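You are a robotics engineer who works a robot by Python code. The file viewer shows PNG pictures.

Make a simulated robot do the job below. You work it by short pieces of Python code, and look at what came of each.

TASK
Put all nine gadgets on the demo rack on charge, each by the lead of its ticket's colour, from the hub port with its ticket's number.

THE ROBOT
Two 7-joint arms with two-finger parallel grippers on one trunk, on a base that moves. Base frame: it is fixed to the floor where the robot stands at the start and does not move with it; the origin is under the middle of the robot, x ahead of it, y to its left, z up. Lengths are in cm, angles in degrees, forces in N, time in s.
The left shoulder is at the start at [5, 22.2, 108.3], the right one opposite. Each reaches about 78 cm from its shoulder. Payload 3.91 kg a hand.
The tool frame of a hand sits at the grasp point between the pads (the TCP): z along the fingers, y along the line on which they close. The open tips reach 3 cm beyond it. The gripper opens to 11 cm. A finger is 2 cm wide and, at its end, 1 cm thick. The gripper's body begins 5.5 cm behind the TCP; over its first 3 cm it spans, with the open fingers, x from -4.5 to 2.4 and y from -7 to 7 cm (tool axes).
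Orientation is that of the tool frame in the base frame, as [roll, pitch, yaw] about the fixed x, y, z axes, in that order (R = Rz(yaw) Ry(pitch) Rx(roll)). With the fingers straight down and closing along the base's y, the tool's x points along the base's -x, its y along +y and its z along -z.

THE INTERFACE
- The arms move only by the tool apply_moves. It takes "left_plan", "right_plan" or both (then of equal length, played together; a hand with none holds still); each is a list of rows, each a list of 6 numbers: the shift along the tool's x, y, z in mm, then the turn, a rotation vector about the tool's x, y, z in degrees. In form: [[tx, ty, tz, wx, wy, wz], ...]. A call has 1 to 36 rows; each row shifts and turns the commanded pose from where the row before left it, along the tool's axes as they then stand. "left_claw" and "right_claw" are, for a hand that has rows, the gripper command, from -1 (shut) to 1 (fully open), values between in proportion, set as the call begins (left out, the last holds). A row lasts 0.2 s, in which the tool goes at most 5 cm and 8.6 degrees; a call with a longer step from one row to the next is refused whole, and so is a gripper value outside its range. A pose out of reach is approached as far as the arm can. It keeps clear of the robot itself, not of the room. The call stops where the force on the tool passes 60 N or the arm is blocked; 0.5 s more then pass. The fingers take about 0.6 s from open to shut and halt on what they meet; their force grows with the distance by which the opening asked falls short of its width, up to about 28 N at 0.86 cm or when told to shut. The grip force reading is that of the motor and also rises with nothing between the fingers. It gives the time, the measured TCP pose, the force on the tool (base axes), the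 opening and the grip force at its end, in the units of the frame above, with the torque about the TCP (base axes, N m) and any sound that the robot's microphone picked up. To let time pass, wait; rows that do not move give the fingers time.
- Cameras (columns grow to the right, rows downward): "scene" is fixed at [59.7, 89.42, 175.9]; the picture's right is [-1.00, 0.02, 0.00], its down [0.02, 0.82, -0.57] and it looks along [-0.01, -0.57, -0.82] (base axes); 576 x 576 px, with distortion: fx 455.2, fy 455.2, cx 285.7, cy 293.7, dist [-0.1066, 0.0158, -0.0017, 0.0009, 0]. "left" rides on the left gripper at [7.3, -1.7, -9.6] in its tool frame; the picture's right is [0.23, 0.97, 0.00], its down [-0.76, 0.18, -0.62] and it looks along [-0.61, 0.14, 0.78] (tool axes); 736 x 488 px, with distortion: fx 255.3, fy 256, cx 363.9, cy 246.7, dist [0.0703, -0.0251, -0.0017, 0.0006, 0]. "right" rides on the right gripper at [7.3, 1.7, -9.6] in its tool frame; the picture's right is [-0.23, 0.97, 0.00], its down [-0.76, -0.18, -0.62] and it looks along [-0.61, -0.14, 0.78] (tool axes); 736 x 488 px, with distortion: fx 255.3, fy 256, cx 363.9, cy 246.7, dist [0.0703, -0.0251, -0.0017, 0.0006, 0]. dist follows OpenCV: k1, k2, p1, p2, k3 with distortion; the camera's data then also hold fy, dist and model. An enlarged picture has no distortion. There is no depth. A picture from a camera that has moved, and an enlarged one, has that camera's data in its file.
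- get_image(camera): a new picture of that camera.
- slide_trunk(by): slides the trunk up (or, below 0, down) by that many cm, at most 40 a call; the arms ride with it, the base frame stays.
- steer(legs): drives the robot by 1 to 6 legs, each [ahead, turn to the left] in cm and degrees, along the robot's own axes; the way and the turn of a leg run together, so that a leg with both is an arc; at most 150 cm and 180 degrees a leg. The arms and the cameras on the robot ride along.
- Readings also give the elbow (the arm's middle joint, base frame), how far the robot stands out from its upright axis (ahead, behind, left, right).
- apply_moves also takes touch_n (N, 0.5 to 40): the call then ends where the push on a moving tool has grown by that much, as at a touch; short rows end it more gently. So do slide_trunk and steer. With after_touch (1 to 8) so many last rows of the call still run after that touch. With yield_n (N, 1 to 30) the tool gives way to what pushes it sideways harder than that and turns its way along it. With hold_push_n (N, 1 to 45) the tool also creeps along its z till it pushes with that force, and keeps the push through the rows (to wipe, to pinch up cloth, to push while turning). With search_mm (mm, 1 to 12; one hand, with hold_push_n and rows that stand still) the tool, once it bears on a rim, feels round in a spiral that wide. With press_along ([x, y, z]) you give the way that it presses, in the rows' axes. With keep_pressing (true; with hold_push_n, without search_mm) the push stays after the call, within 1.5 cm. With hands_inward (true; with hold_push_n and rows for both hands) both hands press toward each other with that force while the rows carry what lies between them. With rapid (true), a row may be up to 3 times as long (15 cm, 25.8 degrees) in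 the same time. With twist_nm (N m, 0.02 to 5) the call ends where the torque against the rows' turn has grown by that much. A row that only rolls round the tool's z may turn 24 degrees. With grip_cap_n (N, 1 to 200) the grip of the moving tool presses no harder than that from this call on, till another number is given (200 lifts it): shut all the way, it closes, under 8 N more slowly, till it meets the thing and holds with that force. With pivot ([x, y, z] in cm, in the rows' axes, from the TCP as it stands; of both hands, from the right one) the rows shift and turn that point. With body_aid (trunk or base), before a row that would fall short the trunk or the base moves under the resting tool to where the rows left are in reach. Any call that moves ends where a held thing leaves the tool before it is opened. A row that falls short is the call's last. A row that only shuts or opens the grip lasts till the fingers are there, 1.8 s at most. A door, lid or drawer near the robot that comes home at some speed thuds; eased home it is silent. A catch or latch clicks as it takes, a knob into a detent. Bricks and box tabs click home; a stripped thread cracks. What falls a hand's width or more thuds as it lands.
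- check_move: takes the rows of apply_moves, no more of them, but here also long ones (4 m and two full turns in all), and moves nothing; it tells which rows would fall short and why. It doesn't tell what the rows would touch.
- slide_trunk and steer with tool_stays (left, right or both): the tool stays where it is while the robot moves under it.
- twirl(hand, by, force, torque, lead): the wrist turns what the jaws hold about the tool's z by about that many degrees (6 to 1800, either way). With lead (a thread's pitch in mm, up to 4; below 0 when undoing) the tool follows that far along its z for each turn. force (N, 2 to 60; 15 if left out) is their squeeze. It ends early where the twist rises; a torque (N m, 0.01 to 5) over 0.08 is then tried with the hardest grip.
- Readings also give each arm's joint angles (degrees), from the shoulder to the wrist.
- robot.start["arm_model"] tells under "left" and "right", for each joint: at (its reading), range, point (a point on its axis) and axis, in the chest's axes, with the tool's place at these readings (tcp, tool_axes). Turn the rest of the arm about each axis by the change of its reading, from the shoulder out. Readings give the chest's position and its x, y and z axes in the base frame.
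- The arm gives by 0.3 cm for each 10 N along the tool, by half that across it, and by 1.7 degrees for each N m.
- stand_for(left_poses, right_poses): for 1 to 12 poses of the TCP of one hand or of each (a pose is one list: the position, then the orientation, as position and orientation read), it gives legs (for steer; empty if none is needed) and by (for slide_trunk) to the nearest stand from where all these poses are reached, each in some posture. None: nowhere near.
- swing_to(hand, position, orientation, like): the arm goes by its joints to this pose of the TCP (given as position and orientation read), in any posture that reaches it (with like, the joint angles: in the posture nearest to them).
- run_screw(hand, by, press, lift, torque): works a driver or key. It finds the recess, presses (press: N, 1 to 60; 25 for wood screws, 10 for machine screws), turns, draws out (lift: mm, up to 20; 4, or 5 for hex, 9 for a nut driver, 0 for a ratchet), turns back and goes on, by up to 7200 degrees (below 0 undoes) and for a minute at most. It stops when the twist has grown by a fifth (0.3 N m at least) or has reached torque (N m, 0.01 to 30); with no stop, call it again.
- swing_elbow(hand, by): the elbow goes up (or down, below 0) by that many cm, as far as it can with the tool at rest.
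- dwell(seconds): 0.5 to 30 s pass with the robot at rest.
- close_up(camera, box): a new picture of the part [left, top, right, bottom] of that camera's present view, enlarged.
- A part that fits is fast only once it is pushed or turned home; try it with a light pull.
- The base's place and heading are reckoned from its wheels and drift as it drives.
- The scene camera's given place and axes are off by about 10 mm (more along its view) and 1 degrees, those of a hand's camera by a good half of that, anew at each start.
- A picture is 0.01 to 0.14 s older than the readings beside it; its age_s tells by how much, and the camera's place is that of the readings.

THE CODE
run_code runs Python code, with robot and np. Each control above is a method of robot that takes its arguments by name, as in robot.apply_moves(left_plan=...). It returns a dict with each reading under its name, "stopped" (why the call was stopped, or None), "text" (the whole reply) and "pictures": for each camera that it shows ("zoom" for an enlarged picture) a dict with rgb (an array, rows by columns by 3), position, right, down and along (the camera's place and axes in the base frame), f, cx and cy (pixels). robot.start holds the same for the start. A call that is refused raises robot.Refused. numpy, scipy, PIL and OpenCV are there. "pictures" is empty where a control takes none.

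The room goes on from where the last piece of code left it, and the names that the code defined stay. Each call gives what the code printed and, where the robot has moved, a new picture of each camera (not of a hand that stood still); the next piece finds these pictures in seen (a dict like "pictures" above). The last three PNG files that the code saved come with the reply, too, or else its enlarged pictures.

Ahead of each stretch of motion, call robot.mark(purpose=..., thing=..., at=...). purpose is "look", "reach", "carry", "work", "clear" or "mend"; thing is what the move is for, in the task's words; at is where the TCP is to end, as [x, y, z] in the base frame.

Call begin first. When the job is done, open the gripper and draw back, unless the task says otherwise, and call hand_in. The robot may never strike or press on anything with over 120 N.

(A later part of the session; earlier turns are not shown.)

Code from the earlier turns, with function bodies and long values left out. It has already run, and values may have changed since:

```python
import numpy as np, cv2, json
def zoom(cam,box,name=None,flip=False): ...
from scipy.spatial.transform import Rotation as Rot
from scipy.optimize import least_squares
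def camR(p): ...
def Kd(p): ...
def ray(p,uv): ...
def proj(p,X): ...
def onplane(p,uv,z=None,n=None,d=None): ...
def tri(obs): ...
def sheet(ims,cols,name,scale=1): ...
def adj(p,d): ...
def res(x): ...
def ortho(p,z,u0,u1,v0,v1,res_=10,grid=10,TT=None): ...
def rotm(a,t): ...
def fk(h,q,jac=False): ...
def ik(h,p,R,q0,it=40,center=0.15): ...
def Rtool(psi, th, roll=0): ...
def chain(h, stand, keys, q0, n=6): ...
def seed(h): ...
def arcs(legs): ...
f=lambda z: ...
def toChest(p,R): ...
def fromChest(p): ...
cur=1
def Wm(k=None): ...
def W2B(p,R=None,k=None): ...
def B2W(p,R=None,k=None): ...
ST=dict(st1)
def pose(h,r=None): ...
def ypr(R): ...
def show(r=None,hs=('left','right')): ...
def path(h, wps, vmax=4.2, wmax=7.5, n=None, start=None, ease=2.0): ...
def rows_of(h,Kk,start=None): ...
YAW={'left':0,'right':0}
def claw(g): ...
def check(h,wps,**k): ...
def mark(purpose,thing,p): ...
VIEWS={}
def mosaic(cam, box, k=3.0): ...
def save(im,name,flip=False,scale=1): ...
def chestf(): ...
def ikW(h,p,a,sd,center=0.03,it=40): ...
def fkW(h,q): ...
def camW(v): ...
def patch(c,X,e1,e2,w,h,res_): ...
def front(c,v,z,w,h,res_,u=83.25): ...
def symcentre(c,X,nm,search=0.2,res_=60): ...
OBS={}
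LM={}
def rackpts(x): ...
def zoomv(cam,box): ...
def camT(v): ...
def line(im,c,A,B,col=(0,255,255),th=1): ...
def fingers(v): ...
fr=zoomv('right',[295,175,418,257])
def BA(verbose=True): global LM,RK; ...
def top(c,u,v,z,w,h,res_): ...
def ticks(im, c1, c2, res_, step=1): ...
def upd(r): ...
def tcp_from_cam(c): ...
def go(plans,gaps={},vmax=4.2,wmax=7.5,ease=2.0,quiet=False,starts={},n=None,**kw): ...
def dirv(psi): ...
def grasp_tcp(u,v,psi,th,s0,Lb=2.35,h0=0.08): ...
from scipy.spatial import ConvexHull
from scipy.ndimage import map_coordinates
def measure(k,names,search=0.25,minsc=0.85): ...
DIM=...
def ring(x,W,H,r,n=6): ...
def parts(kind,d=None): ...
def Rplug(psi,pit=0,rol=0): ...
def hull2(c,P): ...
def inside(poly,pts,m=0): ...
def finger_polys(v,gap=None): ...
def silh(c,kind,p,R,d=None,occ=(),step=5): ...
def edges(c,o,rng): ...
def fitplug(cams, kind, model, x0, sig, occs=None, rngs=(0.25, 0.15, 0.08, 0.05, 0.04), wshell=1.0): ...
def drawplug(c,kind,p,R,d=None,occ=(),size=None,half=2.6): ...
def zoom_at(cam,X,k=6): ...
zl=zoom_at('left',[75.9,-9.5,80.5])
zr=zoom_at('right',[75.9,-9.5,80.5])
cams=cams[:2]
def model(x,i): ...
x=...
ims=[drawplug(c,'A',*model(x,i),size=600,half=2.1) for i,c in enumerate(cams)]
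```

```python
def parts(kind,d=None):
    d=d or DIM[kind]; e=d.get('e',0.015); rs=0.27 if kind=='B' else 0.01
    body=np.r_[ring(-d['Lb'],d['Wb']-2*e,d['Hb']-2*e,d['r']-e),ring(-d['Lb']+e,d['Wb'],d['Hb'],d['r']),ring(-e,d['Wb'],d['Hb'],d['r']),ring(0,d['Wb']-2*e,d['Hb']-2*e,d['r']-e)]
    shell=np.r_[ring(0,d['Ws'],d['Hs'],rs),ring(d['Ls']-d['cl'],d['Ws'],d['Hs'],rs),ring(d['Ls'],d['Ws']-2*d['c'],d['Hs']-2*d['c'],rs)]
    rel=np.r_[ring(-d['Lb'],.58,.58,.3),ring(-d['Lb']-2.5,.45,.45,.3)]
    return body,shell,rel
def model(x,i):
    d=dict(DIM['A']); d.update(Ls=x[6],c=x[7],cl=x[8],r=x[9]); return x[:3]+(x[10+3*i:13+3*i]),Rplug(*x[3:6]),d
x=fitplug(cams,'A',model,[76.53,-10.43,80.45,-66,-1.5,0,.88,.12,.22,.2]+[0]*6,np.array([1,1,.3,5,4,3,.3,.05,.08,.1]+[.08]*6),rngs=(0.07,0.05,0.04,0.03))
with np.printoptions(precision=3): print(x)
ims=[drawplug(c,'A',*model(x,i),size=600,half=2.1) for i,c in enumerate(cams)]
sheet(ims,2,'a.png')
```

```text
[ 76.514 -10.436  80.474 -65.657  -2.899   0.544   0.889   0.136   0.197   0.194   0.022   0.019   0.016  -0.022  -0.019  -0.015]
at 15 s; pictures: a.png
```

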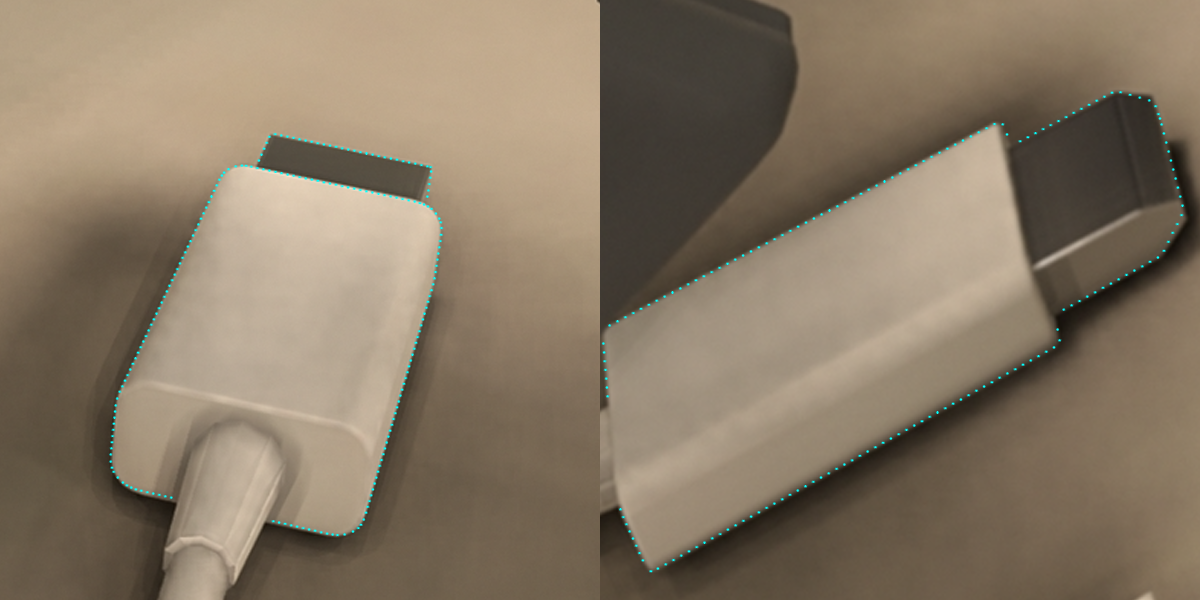

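```python
DIM['A'].update(Ls=0.89,c=0.135,cl=0.2,r=0.195); ZT=80.08
def grasp_at(sh,psi,th,back,h0=0.1,zt=None):
    C=np.array([sh[0],sh[1],(ZT if zt is None else zt)+h0])-dirv(psi)*back; return C-Rtool(psi,th)@[1,0,2.95]
p,R,_=model(x,0); PLUG=dict(left=None,right=None)
g=grasp_at(p,x[3],30,1.98); st=tcp_from_cam(cams[0]); print(g,st[0])
r=go({'left':[(g,(x[3],30))]},starts={'left':st},vmax=1.5,ease=1.5)
z=zoom_at('left',p); c=camW(z); print(tcp_from_cam(c)[0],ypr(tcp_from_cam(c)[1]))
zr=zoom_at('right',p)
sheet([z['rgb'][::-1,::-1],zr['rgb'][::-1,::-1]],2,'a.png')
```

```text
[75.47 -8.06 83.23] [75.27 -8.26 86.56]
t 16.5 stopped None
  left W [75.49 -7.93 83.32] ypr [-66.1   30.    -0.17] F [-0.46 -0.89 -0.5 ] tq [0.0, 0.0, -0.03] gap 3.0 0.2 q [79.0, -1.0, -92.1, 68.6, 76.7, -54.4, 7.5]
   ["left joints allow a turn about the tool's z of: [180.0, -170.0]"]
[75.45 -8.07 83.29] [-66.03  30.09  -0.01]
at 17 s; pictures: scene, left, a.png
```

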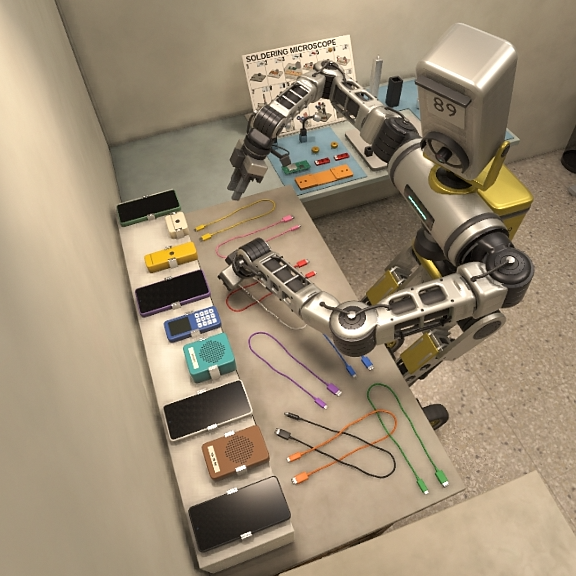

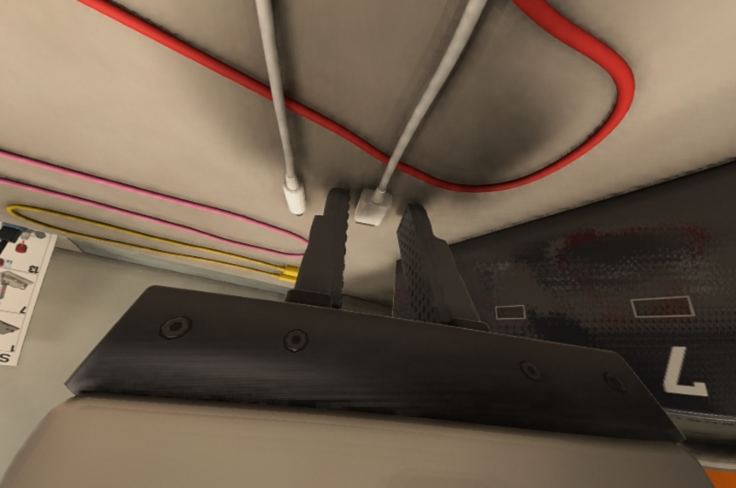

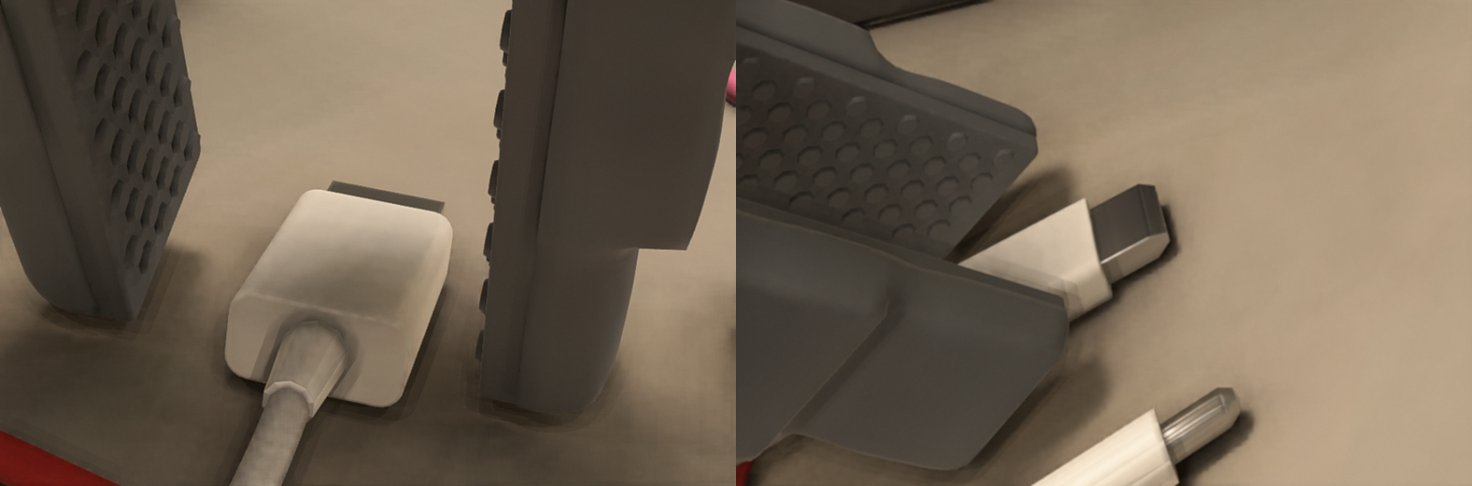

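```python
fl=lambda p,x,y:(p['rgb'].shape[1]-1-x,p['rgb'].shape[0]-1-y)
cr=camW(zr); X,e=tri([(c,fl(z,200,152)),(cr,fl(zr,302,152))]); tp,tR=tcp_from_cam(c); print('front corner in tool',(X-tp)@tR,e,X)
v=ray(camT(z),fl(z,135,318)); o=camT(z)['position']; print('rear corner on y=1.58:',o+v*(1.58-o[1])/v[1],'on x=.95',o+v*(.95-o[0])/v[0])
v=ray(camT(z),fl(z,481,398)); print('other rear corner on x=.95',o+v*(.95-o[0])/v[0])
dn=[float(a) for a in tR.T@[0,0,-0.6]]+[0,0,0]
r=upd(robot.apply_moves(left_plan=[dn,[0]*6,[0]*6],left_claw=-1)); show(r,('left',))
z=zoom_at('left',p); zr=zoom_at('right',p); cams=[camW(z),camW(zr)]
sheet([z['rgb'][::-1,::-1],zr['rgb'][::-1,::-1]],2,'a.png')
```

```text
front corner in tool [-0.89  1.66  2.81] [[-1.2, -2.1], [0.2, 1.5]] [77.85 -9.38 81.31]
rear corner on y=1.58: [1.12 1.58 2.49] on x=.95 [0.95 1.69 2.83]
other rear corner on x=.95 [ 0.95 -1.49  2.93]
t 17.5 stopped None
  left W [75.49 -7.92 83.32] ypr [-65.5  30.   -0. ] F [-0.5   0.09  0.2 ] tq [0.01, 0.01, -0.05] gap 1.5 27.8 q [79.1, -0.9, -92.2, 68.8, 76.3, -54.4, 8.4]
   ["left joints allow a turn about the tool's z of: [180.0, -170.0]"]
at 18 s; pictures: scene, left, a.png
```

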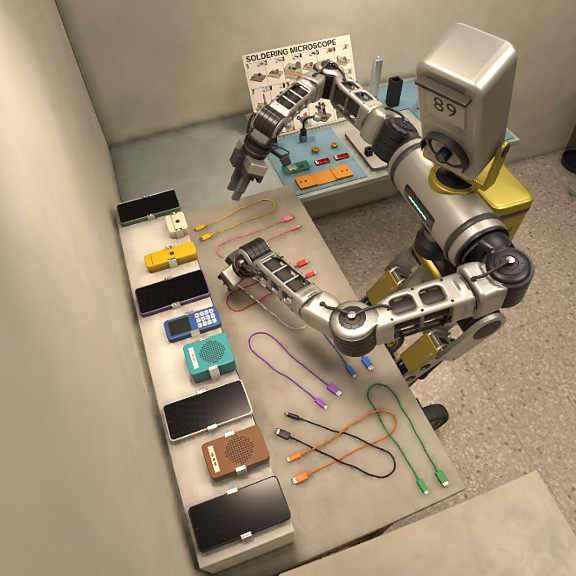

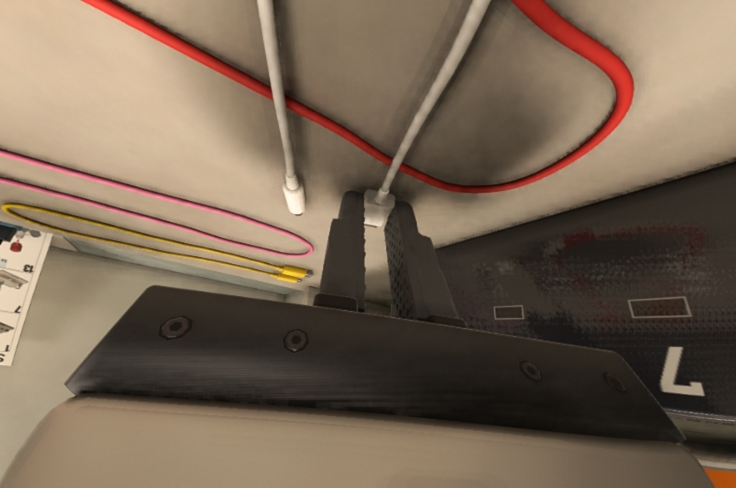

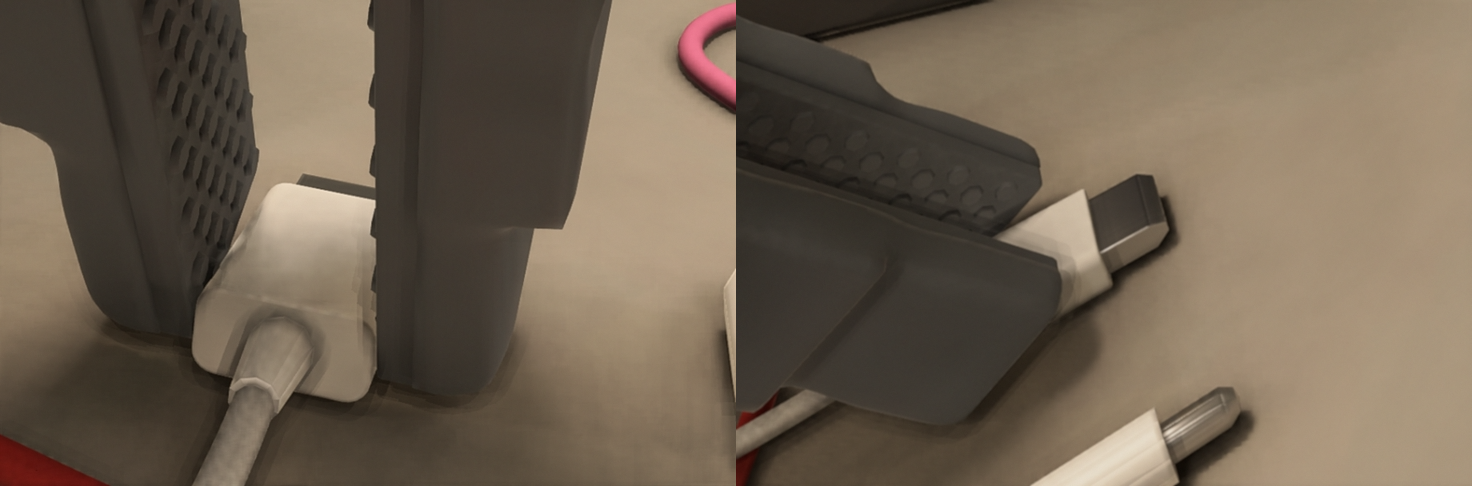

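```python
YC={'left':0.1,'right':0.0}
def finger_polys(v,gap=None):
    c=camT(v); g=(gap or v['gap'])/2+0.03; out=[]; y0=YC[v['cam']]
    for s_ in (-1,1):
        out.append(hull2(c,np.array([[x,y0+s_*y,z] for x in(-1.0,1.0) for y in(g,g+1.1) for z in(2.92,-4)]))[0])
    return out
tp,tR=tcp_from_cam(cams[0])
occR=[hull2(cams[1],np.array([[x_,0.1+s_*y,z_] for x_ in(-1.05,1.05) for y in(.75,1.9) for z_ in(3,-4)])@tR.T+tp)[0] for s_ in(-1,1)]
def model(x,i): return x[:3]+(x[6+3*i:9+3*i]),Rplug(*x[3:6]),None
occs=[finger_polys(z),occR]
x=fitplug(cams,'A',model,[76.6,-10.4,80.48,-65.6,-2.9,0]+[0]*6,np.array([.3,.3,.1,3,3,3]+[.04]*6),occs=occs,rngs=(0.12,0.07,0.04,0.03))
with np.printoptions(precision=3): print(x)
sheet([drawplug(c,'A',*model(x,i),occ=occs[i],size=500,half=2.1) for i,c in enumerate(cams)],2,'a.png')
p,R,_=model(x,0); PLUG['left']=dict(kind='A',p=tR.T@(p-tp),R=tR.T@R,ref=z); print(PLUG['left']['p'],Rot.from_matrix(Rtool(0,30)@PLUG['left']['R']).as_euler('xyz',degrees=True))
w=[((73,-4,90),(-62,30)),((67,8,104),(-40,30)),((60,14,122),(-10,30))]
check('left',w); check('left',w+[((56,10,131),(10,30))])
```

```text
[ 76.726 -10.368  80.49  -65.515  -2.499   0.98    0.04    0.014   0.041  -0.038  -0.013  -0.039]
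[-0.88  0.08  3.6 ] [ 0.94  2.51 -0.04]
left 14 rows: every row is in reach
left 17 rows: left hand would fall short: row 15, 16, 17 (row 15: the arm would meet the robot's body; short by 1.3 cm and 2.0 degrees; the last pose is in reach with the trunk moved by -5.0 cm; with body_aid the robot looks for a place from which the rows are in reach)
at 18 s; pictures: scene, a.png
```

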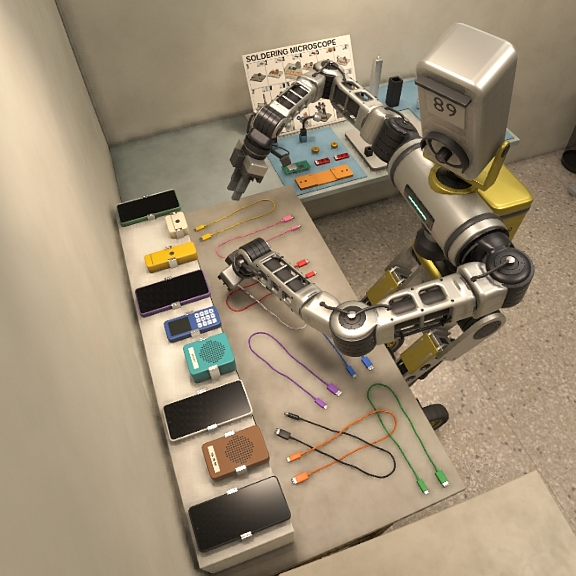

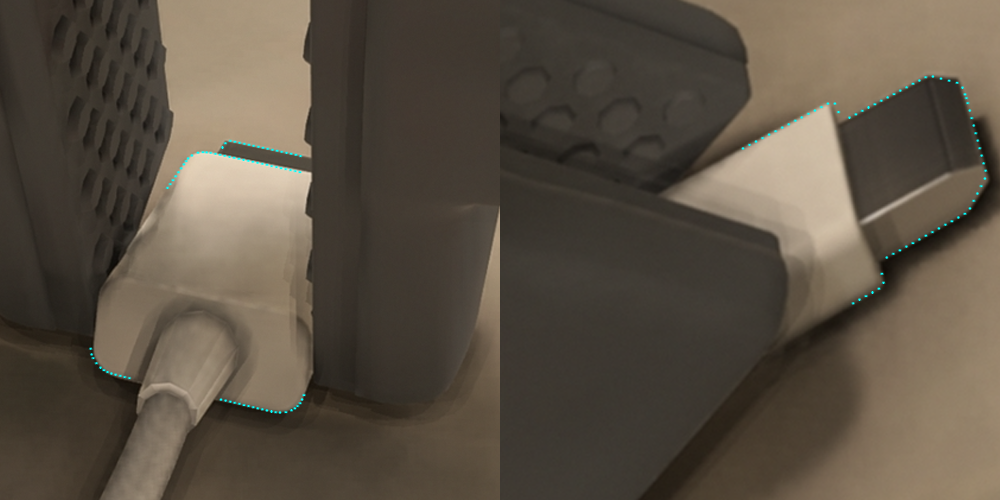

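```python
w=[((73,-4,90),(-62,30)),((68,6,102),(-45,30)),((65,13,114),(-25,30))]
mark('carry','white lead hub plug',(80,30.3,88))
r=go({'left':w},vmax=3.2)
z=zoom('scene',[200,200,420,420],'a.png')
g=robot.get_image(camera='right'); save(g['pictures']['right']['rgb'],'b.png',True)
```

```text
t 20.9 stopped None
  left W [ 65.13  12.84 113.77] ypr [-25.25  29.9    0.26] F [0.71 0.15 0.  ] tq [-0.03, 0.04, 0.01] gap 1.5 28.4 q [116.9, 31.7, -73.7, 112.7, 97.0, -93.8, 61.3]
   ["left joints allow a turn about the tool's z of: [230.0, -110.0]"]
at 21 s; pictures: scene, left, a.png, b.png
```

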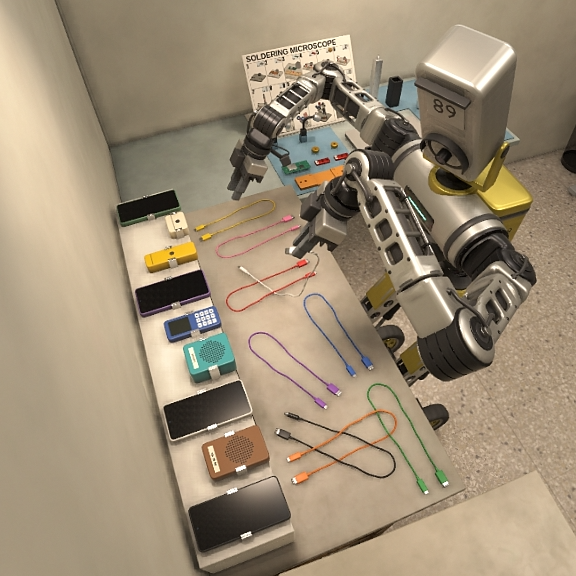

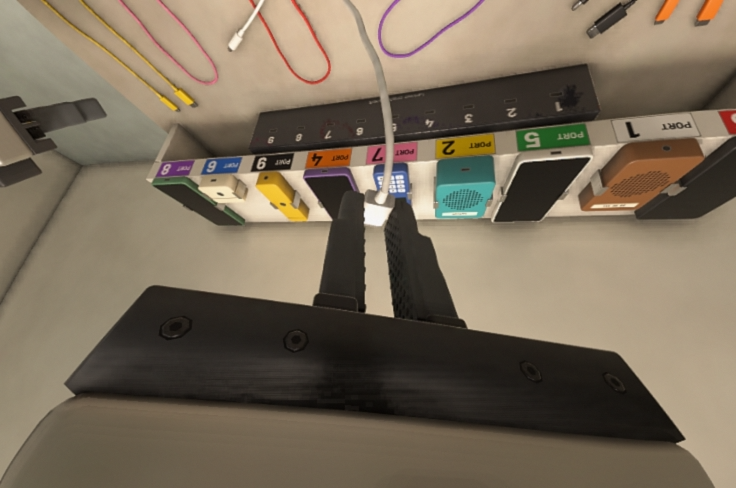

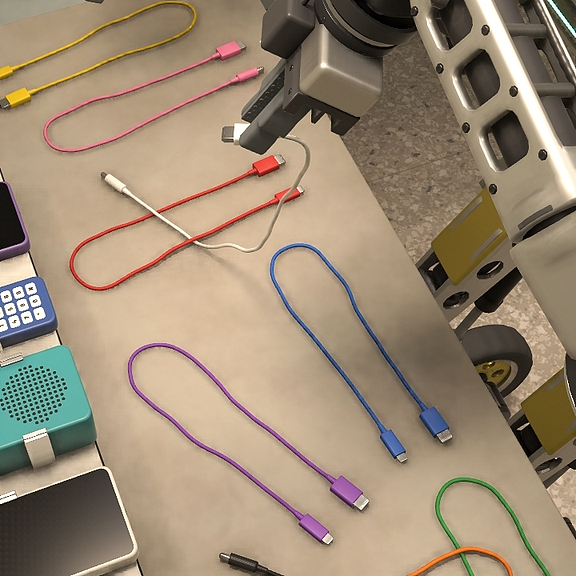

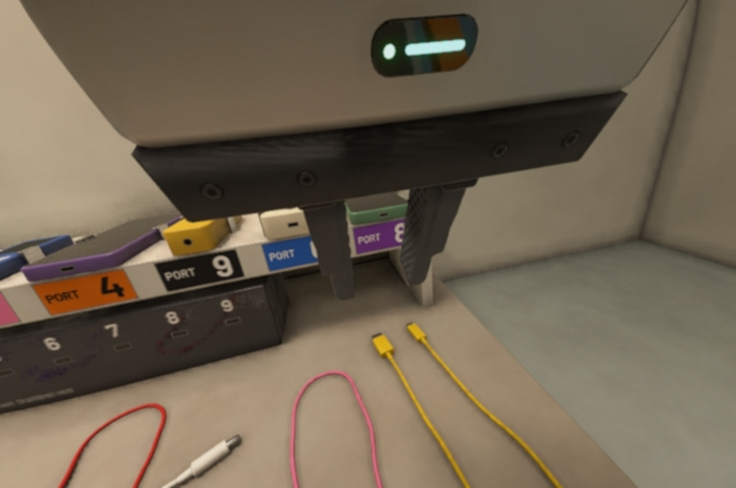

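```python
for w in ([((62,17,123),(-40,30)),((56,10,131),(-65,30))],[((62,17,123),(-40,25)),((55,7,131),(-70,25))]):
    check('left',w)
w=[((62,17,123),(-40,30)),((56,10,131),(-65,30))]
r=go({'left':w},vmax=2.4)
z=zoom('scene',[200,180,420,400],'a.png')
```

```text
left 8 rows: every row is in reach
left 9 rows: every row is in reach
t 23.8 stopped None
  left W [ 55.96  10.16 131.28] ypr [-64.8   30.2   -0.35] F [ 0.   0.  -0.7] tq [0.02, -0.01, 0.0] gap 1.5 28.4 q [131.5, 21.7, -58.5, 84.9, 122.6, -103.6, 23.7]
   ["left joints allow a turn about the tool's z of: [200.0, -30.0]"]
at 25 s; pictures: scene, left, a.png
```

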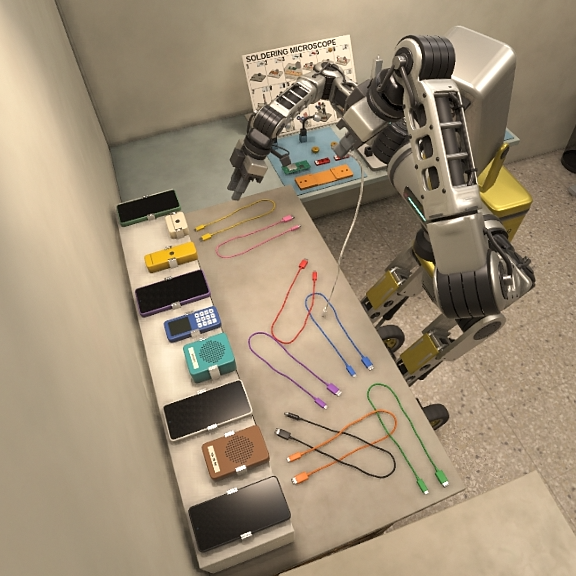

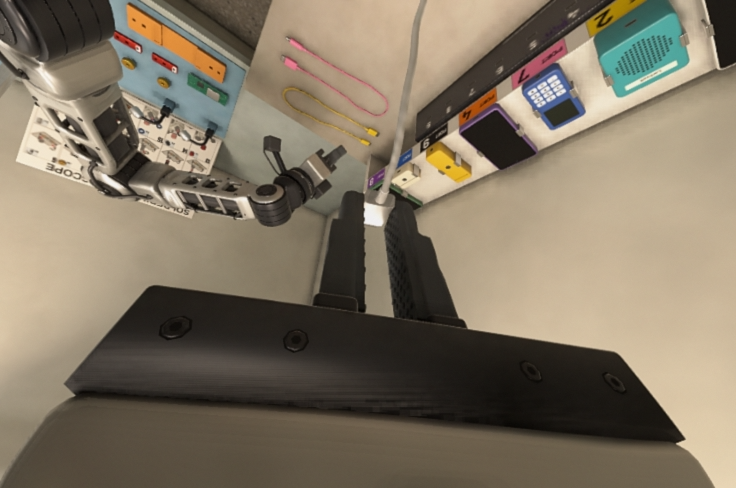

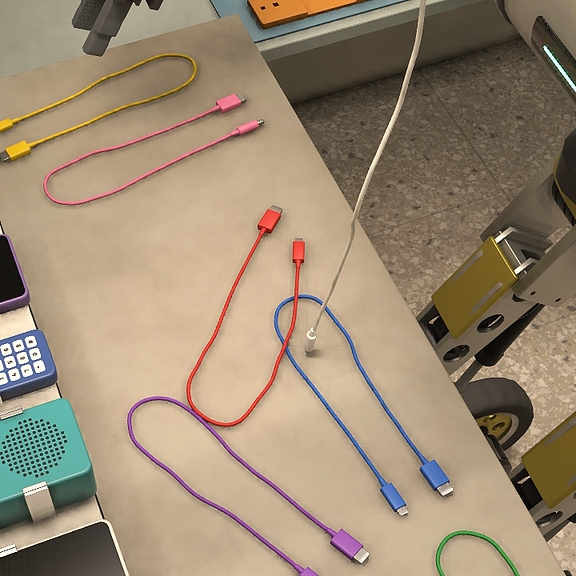

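```python
def scene_plug(kind,u,v,psi,show_=None):
    z=zoom_at('scene',[u,v,80.5]); c=camW(z); d=DIM[kind]
    p0=np.array([u,v,0])+dirv(psi)*d['Lb']/2
    m=lambda x,i:(np.array([x[0],x[1],ZT+d['Hb']/2]),Rplug(x[2]),None)
    x=fitplug([c],kind,m,[p0[0],p0[1],psi],np.array([1,1,15]),rngs=(0.6,0.4,0.25,0.15,0.1),wshell=0.5)
    return m(x,0)[0],x[2],drawplug(c,kind,*m(x,0),size=300,half=3.2)
def plan_view(name='a.png',k=2,res_=12):
    v=mosaic('scene',[170,175,480,520],k); save(ortho(camW(v),ZT+0.3,44,86,-42,60,res_,TT=np.eye(3)),name); return v
sh,ps,im=scene_plug('A',63.9,28.4,116); print(sh,ps); save(im,'b.png')
plan_view()
g=grasp_at(sh,ps,30,1.98)
wr=[((68,-8,101),(35,30)),((66,18,95),(100,30)),(g+[0,0,3.5],(ps,30))]
wl=[((56,14,135),(-62,30)),((57,44,135),(-30,30))]
check('right',wr+[(g,(ps,30))]); check('left',wl)
```

```text
[63.55 29.47 80.48] 116.87576089149701
right 20 rows: every row is in reach
left 11 rows: left hand would fall short: row 9, 10, 11 (row 9: joint 1, 6 at its end (1 is at the shoulder); short by 0.4 cm and 0.0 degrees; another posture of the arm reaches the last pose; with body_aid the robot looks for a place from which the rows are in reach)
at 27 s; pictures: scene, b.png, a.png
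```

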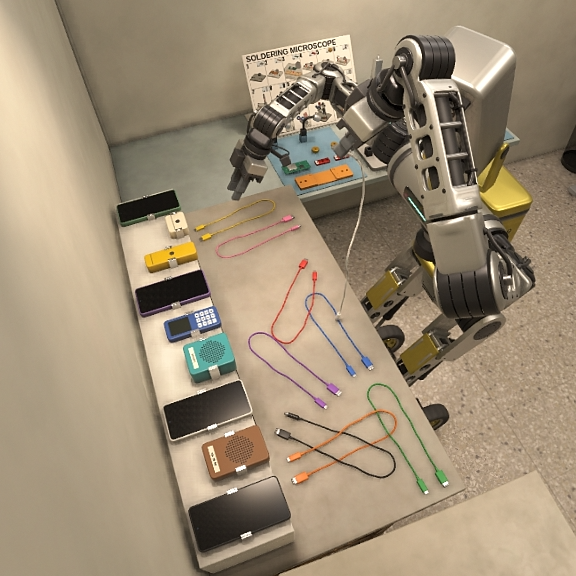

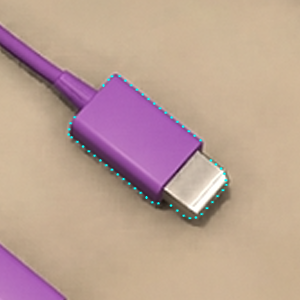

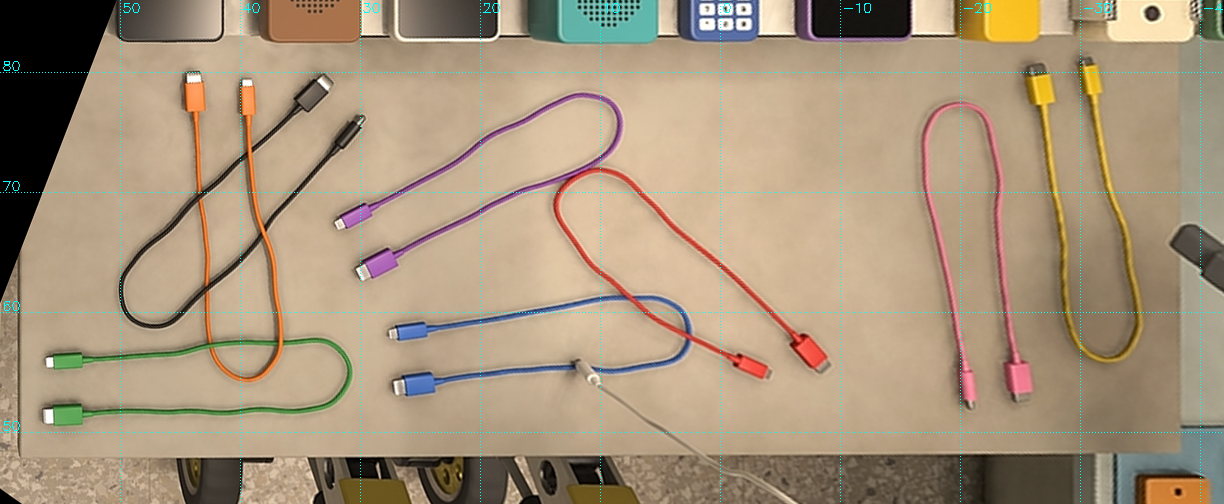

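```python
for wl in ([((56,14,134.5),(-62,35)),((58,42,134.5),(-50,50))],[((56,14,134.5),(-62,35)),((60,42,134.5),(-30,55))]):
    check('left',wl)
```

```text
left 10 rows: every row is in reach
left 10 rows: every row is in reach
at 27 s; pictures: scene
```

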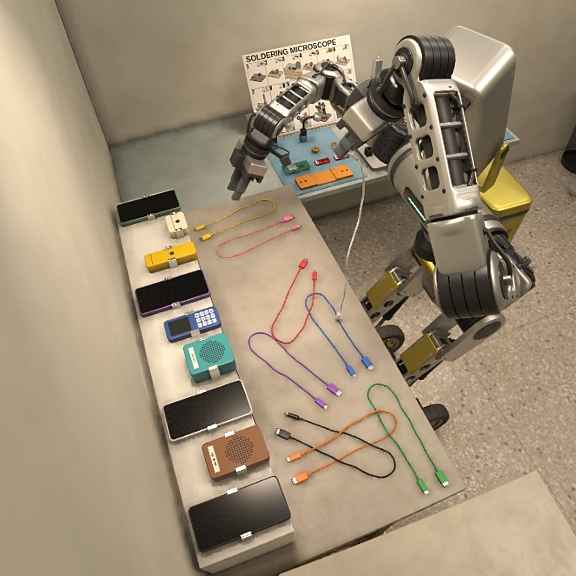

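```python
wl=[((56,14,134.5),(-62,35)),((58,42,134.5),(-50,50))]
mark('reach','purple lead hub plug',g)
r=go({'left':wl,'right':wr},{'right':3.0})
def hand_plug(h,kind,sh,ps,rngs=(0.45,0.3,0.15,0.08,0.05,0.035),zsig=0.04):
    z=zoom_at(h,sh-dirv(ps)*0.8); c=camW(z); d=DIM[kind]
    m=lambda x,i:(x[:3],Rplug(*x[3:6]),None); occ=finger_polys(z)
    x=fitplug([c],kind,m,[sh[0],sh[1],ZT+d['Hb']/2,ps,0,0],np.array([1,1,zsig,10,1.0,1.0]),occs=[occ],rngs=rngs)
    with np.printoptions(precision=3): print('plug',x)
    return x,c,drawplug(c,kind,*m(x,0),occ=occ,size=480,half=2.3)
x,c,im=hand_plug('right','A',sh,ps); save(im,'a.png')
```

```text
t 31.5 stopped None
  left W [ 58.14  41.84 134.54] ypr [-50.34  49.8    0.39] F [-0.5   0.63 -0.8 ] tq [0.02, -0.01, -0.02] gap 1.5 28.0 q [129.9, 65.1, -51.6, 81.7, 120.9, -114.3, -1.3]
  right W [64.6  27.44 86.8 ] ypr [116.7   30.3    0.17] F [-1.43  0.46  0.4 ] tq [0.01, 0.0, -0.02] gap 3.04 0.0 q [84.1, -8.0, -93.7, 68.5, 107.7, -63.5, -47.8]
   ["left joints allow a turn about the tool's z of: [170.0, -180.0]", "right joints allow a turn about the tool's z of: [240.0, -120.0]"]
plug [ 63.749  29.493  80.431 116.847   0.29   -0.233]
at 33 s; pictures: scene, right, left, a.png
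```

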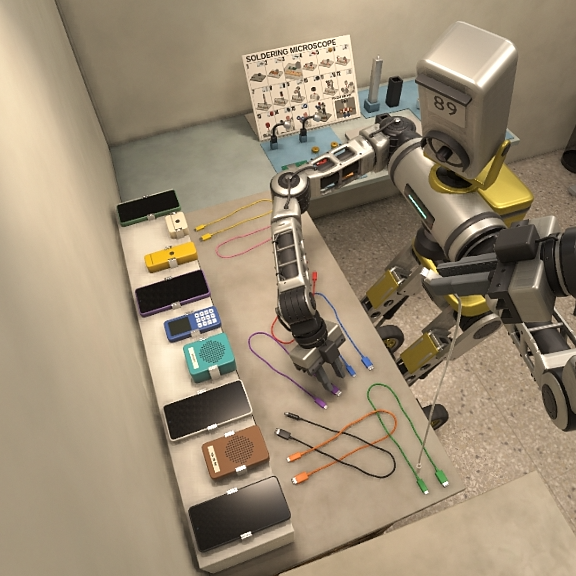

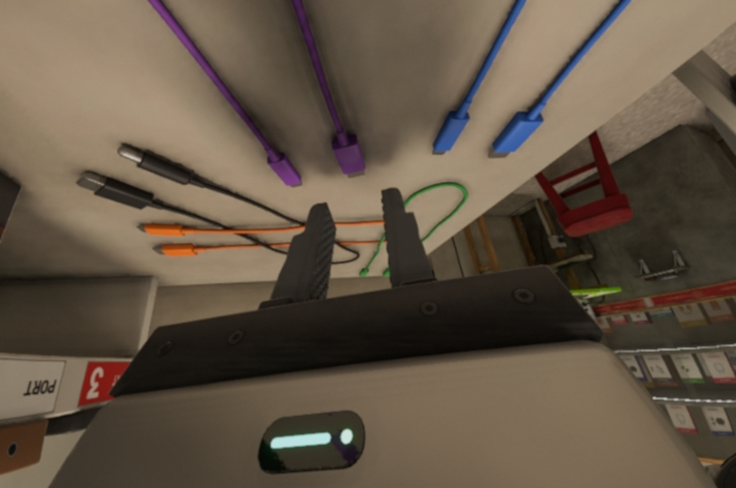

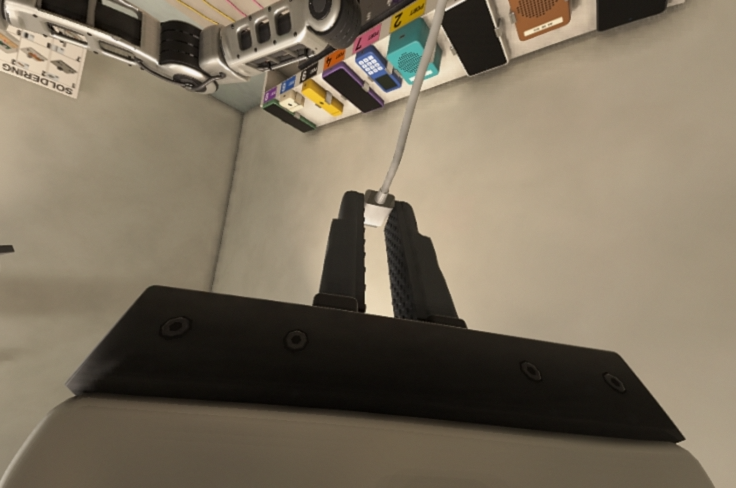

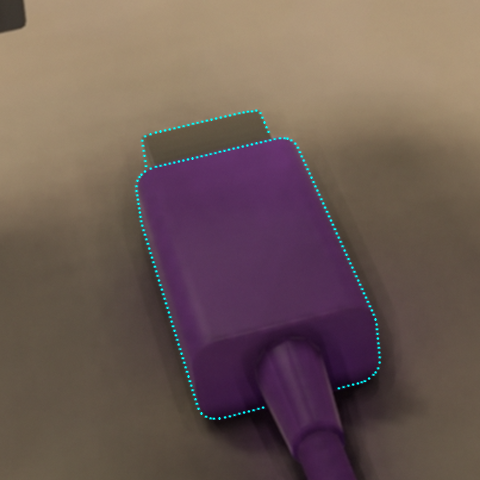

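```python
for uv in [(190,160),(514,91)]:
    v=ray(camT(fr),uv); o=camT(fr)['position']; print(o+v*(.95-o[0])/v[0])
v=ray(camT(fr),(250,320)); print('front corner on x=-.95',o+v*(-.95-o[0])/v[0])
print(ST['chest position'])
```

```text
[ 0.95 -1.58  2.89]
[0.95 1.63 2.9 ]
front corner on x=-.95 [-0.95 -1.54  2.82]
[21.29, 17.9, 108.86]
at 33 s; pictures: none, as the robot has not moved
```

```python
YC['right']=0.03
def grip(h,kind,x,c,th=30,back=1.98,h0=0.06):
    d=DIM[kind]; zt=x[2]-d['Hb']/2; psi=x[3]+360*np.round((YAW[h]-x[3])/360)
    g=grasp_at(x[:3],psi,th,back,h0,zt)-Rtool(psi,th)[:,1]*YC[h]
    r=go({h:[(g,(psi,th))]},starts={h:tcp_from_cam(c)},vmax=1.6,ease=1.3,quiet=True)
    F=np.array(r[h+'_ft_force']); print('force at table',F,r['stopped'])
    if np.linalg.norm(F)>6 or r['stopped']: print('NOT SHUT'); return None
    r=upd(robot.apply_moves(**{h+'_plan':[[0]*6]*2,h+'_claw':-1})); show(r,(h,))
    # expected pose in the tool frame
    Rg=Rtool(psi,th); pe=Rg.T@(x[:3]-g); Re=Rg.T@Rplug(psi,x[4],0)
    PLUG[h]=dict(kind=kind,p=pe,R=Re,th=th)
    return inhand(h,first=True)
def inhand(h,first=False,sig=None,rngs=(0.12,0.07,0.04,0.03),z=None):
    P=PLUG[h]
    if z is None:
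        tp,tR=pose(h); z=zoom_at(h,tp+tR@(P['p']+P['R']@[-0.5,0,0.3]))
    c=camT(z); occ=finger_polys(z)
    m=lambda x,i:(P['p']+P['R']@(x[:3]),P['R']@Rplug(*x[3:6]),None)
    x=fitplug([c],P['kind'],m,np.zeros(6),np.array(sig or [.08,.06,.06,0.5,2,0.6]),occs=[occ],rngs=rngs)
    p,R,_=m(x,0)
    with np.printoptions(precision=3): print('in hand: change',x,'p',p,'level lean',lean_of(R))
    P.update(p=p,R=R,ref=z)
    return drawplug(c,P['kind'],p,R,occ=occ,size=480,half=2.0)
def lean_of(R): return ypr(R.T)
im=grip('right','A',x,c); save(im,'a.png')
```

```text
force at table [ 0.3 -0.4  0.3] None
t 39.6 stopped None
  right W [64.95 27.32 83.03] ypr [117.15  29.8    0.26] F [-0.45 -0.58 -0.2 ] tq [-0.01, -0.01, -0.01] gap 1.48 27.8 q [80.0, -8.9, -95.5, 65.7, 105.4, -62.0, -50.4]
   ["right joints allow a turn about the tool's z of: [240.0, -120.0]"]
in hand: change [ 0.034 -0.024  0.093 -0.405  0.898 -0.196] p [-0.96   0.006  3.581] level lean [ 0.405 28.814  0.202]
at 40 s; pictures: scene, right, a.png
```

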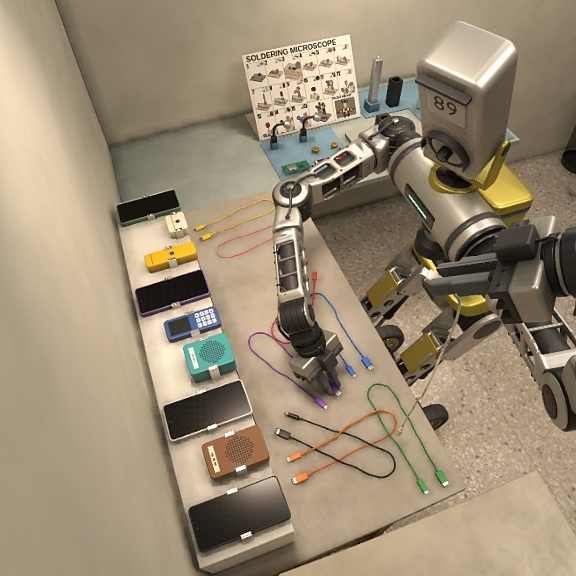

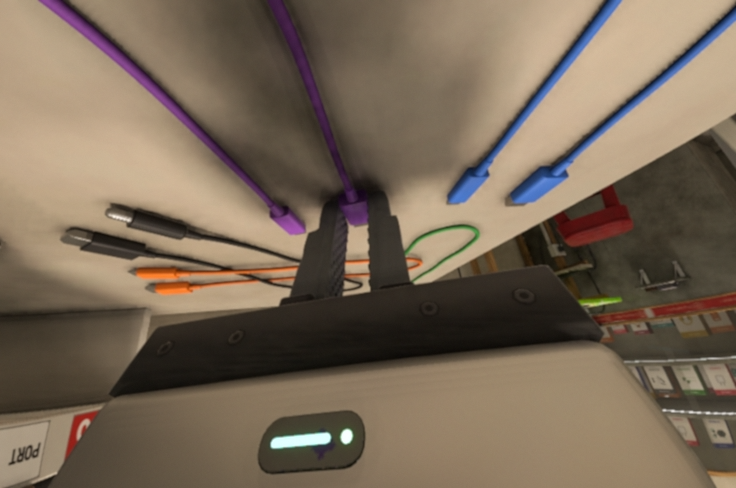

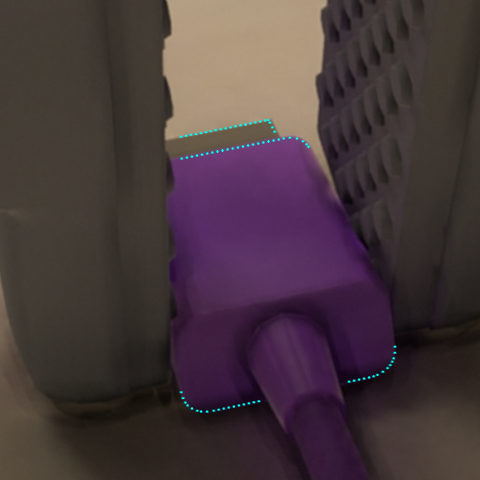

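```python
w=[((67,24,95),(100,30)),((70,17,114),(65,32)),((69,10,131),(35,40)),((63,-3,134),(12,45)),((58,-13,132),(0,45))]
check('right',w)
check('right',w+[((66,-13,120),(0,40)),((69,-3,108),(0,35)),((75,1,98),(0,30)),((79,-6.1,88),(0,29))])
```

```text
right 21 rows: every row is in reach
right 35 rows: every row is in reach
at 40 s; pictures: scene
```

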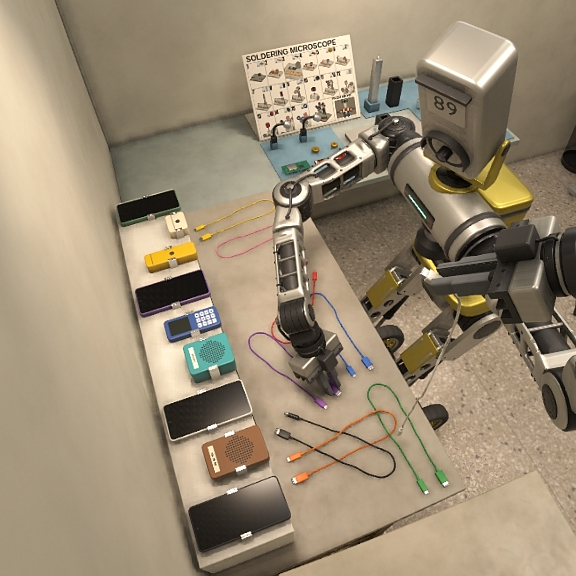

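```python
w=[((67,24,95),(100,30)),((70,20,114),(65,32)),((70,18,131),(35,40)),((65,3,134),(15,45)),((58,-13,131),(0,45))]
mark('carry','purple lead hub plug',(80,-6.1,88))
r=go({'right':w},vmax=3.6,ease=3)
z=zoom('scene',[170,150,420,400],'a.png')
```

```text
t 45.4 stopped None
  right W [ 57.49 -13.01 131.07] ypr [-0.26 45.2   0.14] F [-0.78 -0.33  0.5 ] tq [-0.04, -0.02, -0.03] gap 1.48 28.0 q [158.1, 51.1, -88.8, 107.4, 110.4, -102.5, 57.8]
   ["right joints allow a turn about the tool's z of: [110.0, -230.0]"]
at 46 s; pictures: scene, right, a.png
```

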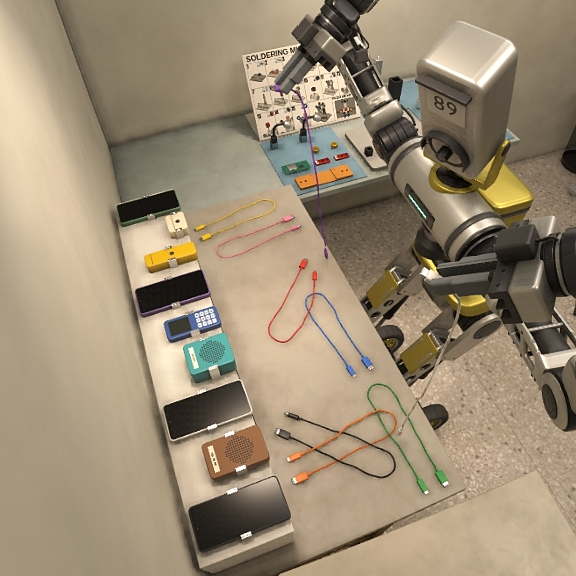

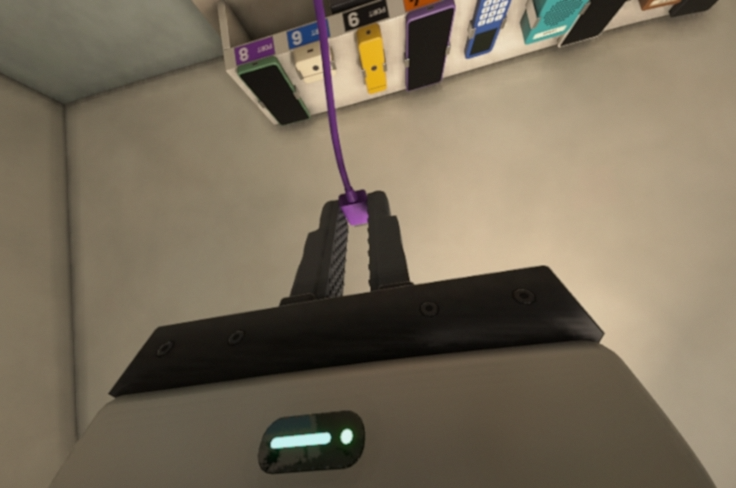

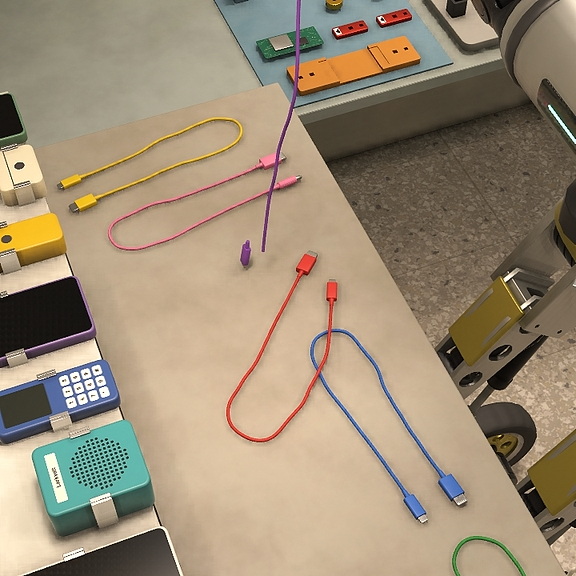

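```python
def target(h,nm,gap,dv=0,dz=0):
    # TCP pose that sets the held plug square before socket nm, its tip gap cm off the face
    P=PLUG[h]; R=P['R'].T; sh=LM[nm]+[-DIM[P['kind']]['Ls']-gap,dv,dz]
    return sh-R@P['p'],ypr(R)
tp,a=target('right','p8',1.2); print(tp,a)
w=[((63,-13,126),(0,42)),((68,-11,115),(0,37)),((71,-2,104),(0,32)),((75,-1,95),(0,30)),(tp+[-1.5,0.5,1.5],a),(tp,a)]
r=go({'right':w},vmax=3.4,ease=2.5)
z=zoom('scene',[170,200,380,410],'a.png')
```

```text
[78.59 -6.16 87.66] [ 0.4  28.81  0.2 ]
t 54.5 stopped None
  right W [78.55 -6.31 87.52] ypr [ 0.4  28.9   0.18] F [-0.09 -0.5   0.  ] tq [0.0, -0.02, -0.03] gap 1.48 28.1 q [105.9, 32.8, -119.7, 102.2, 68.9, -56.5, 76.4]
   ["right joints allow a turn about the tool's z of: [100.0, -250.0]"]
at 55 s; pictures: scene, right, a.png
```

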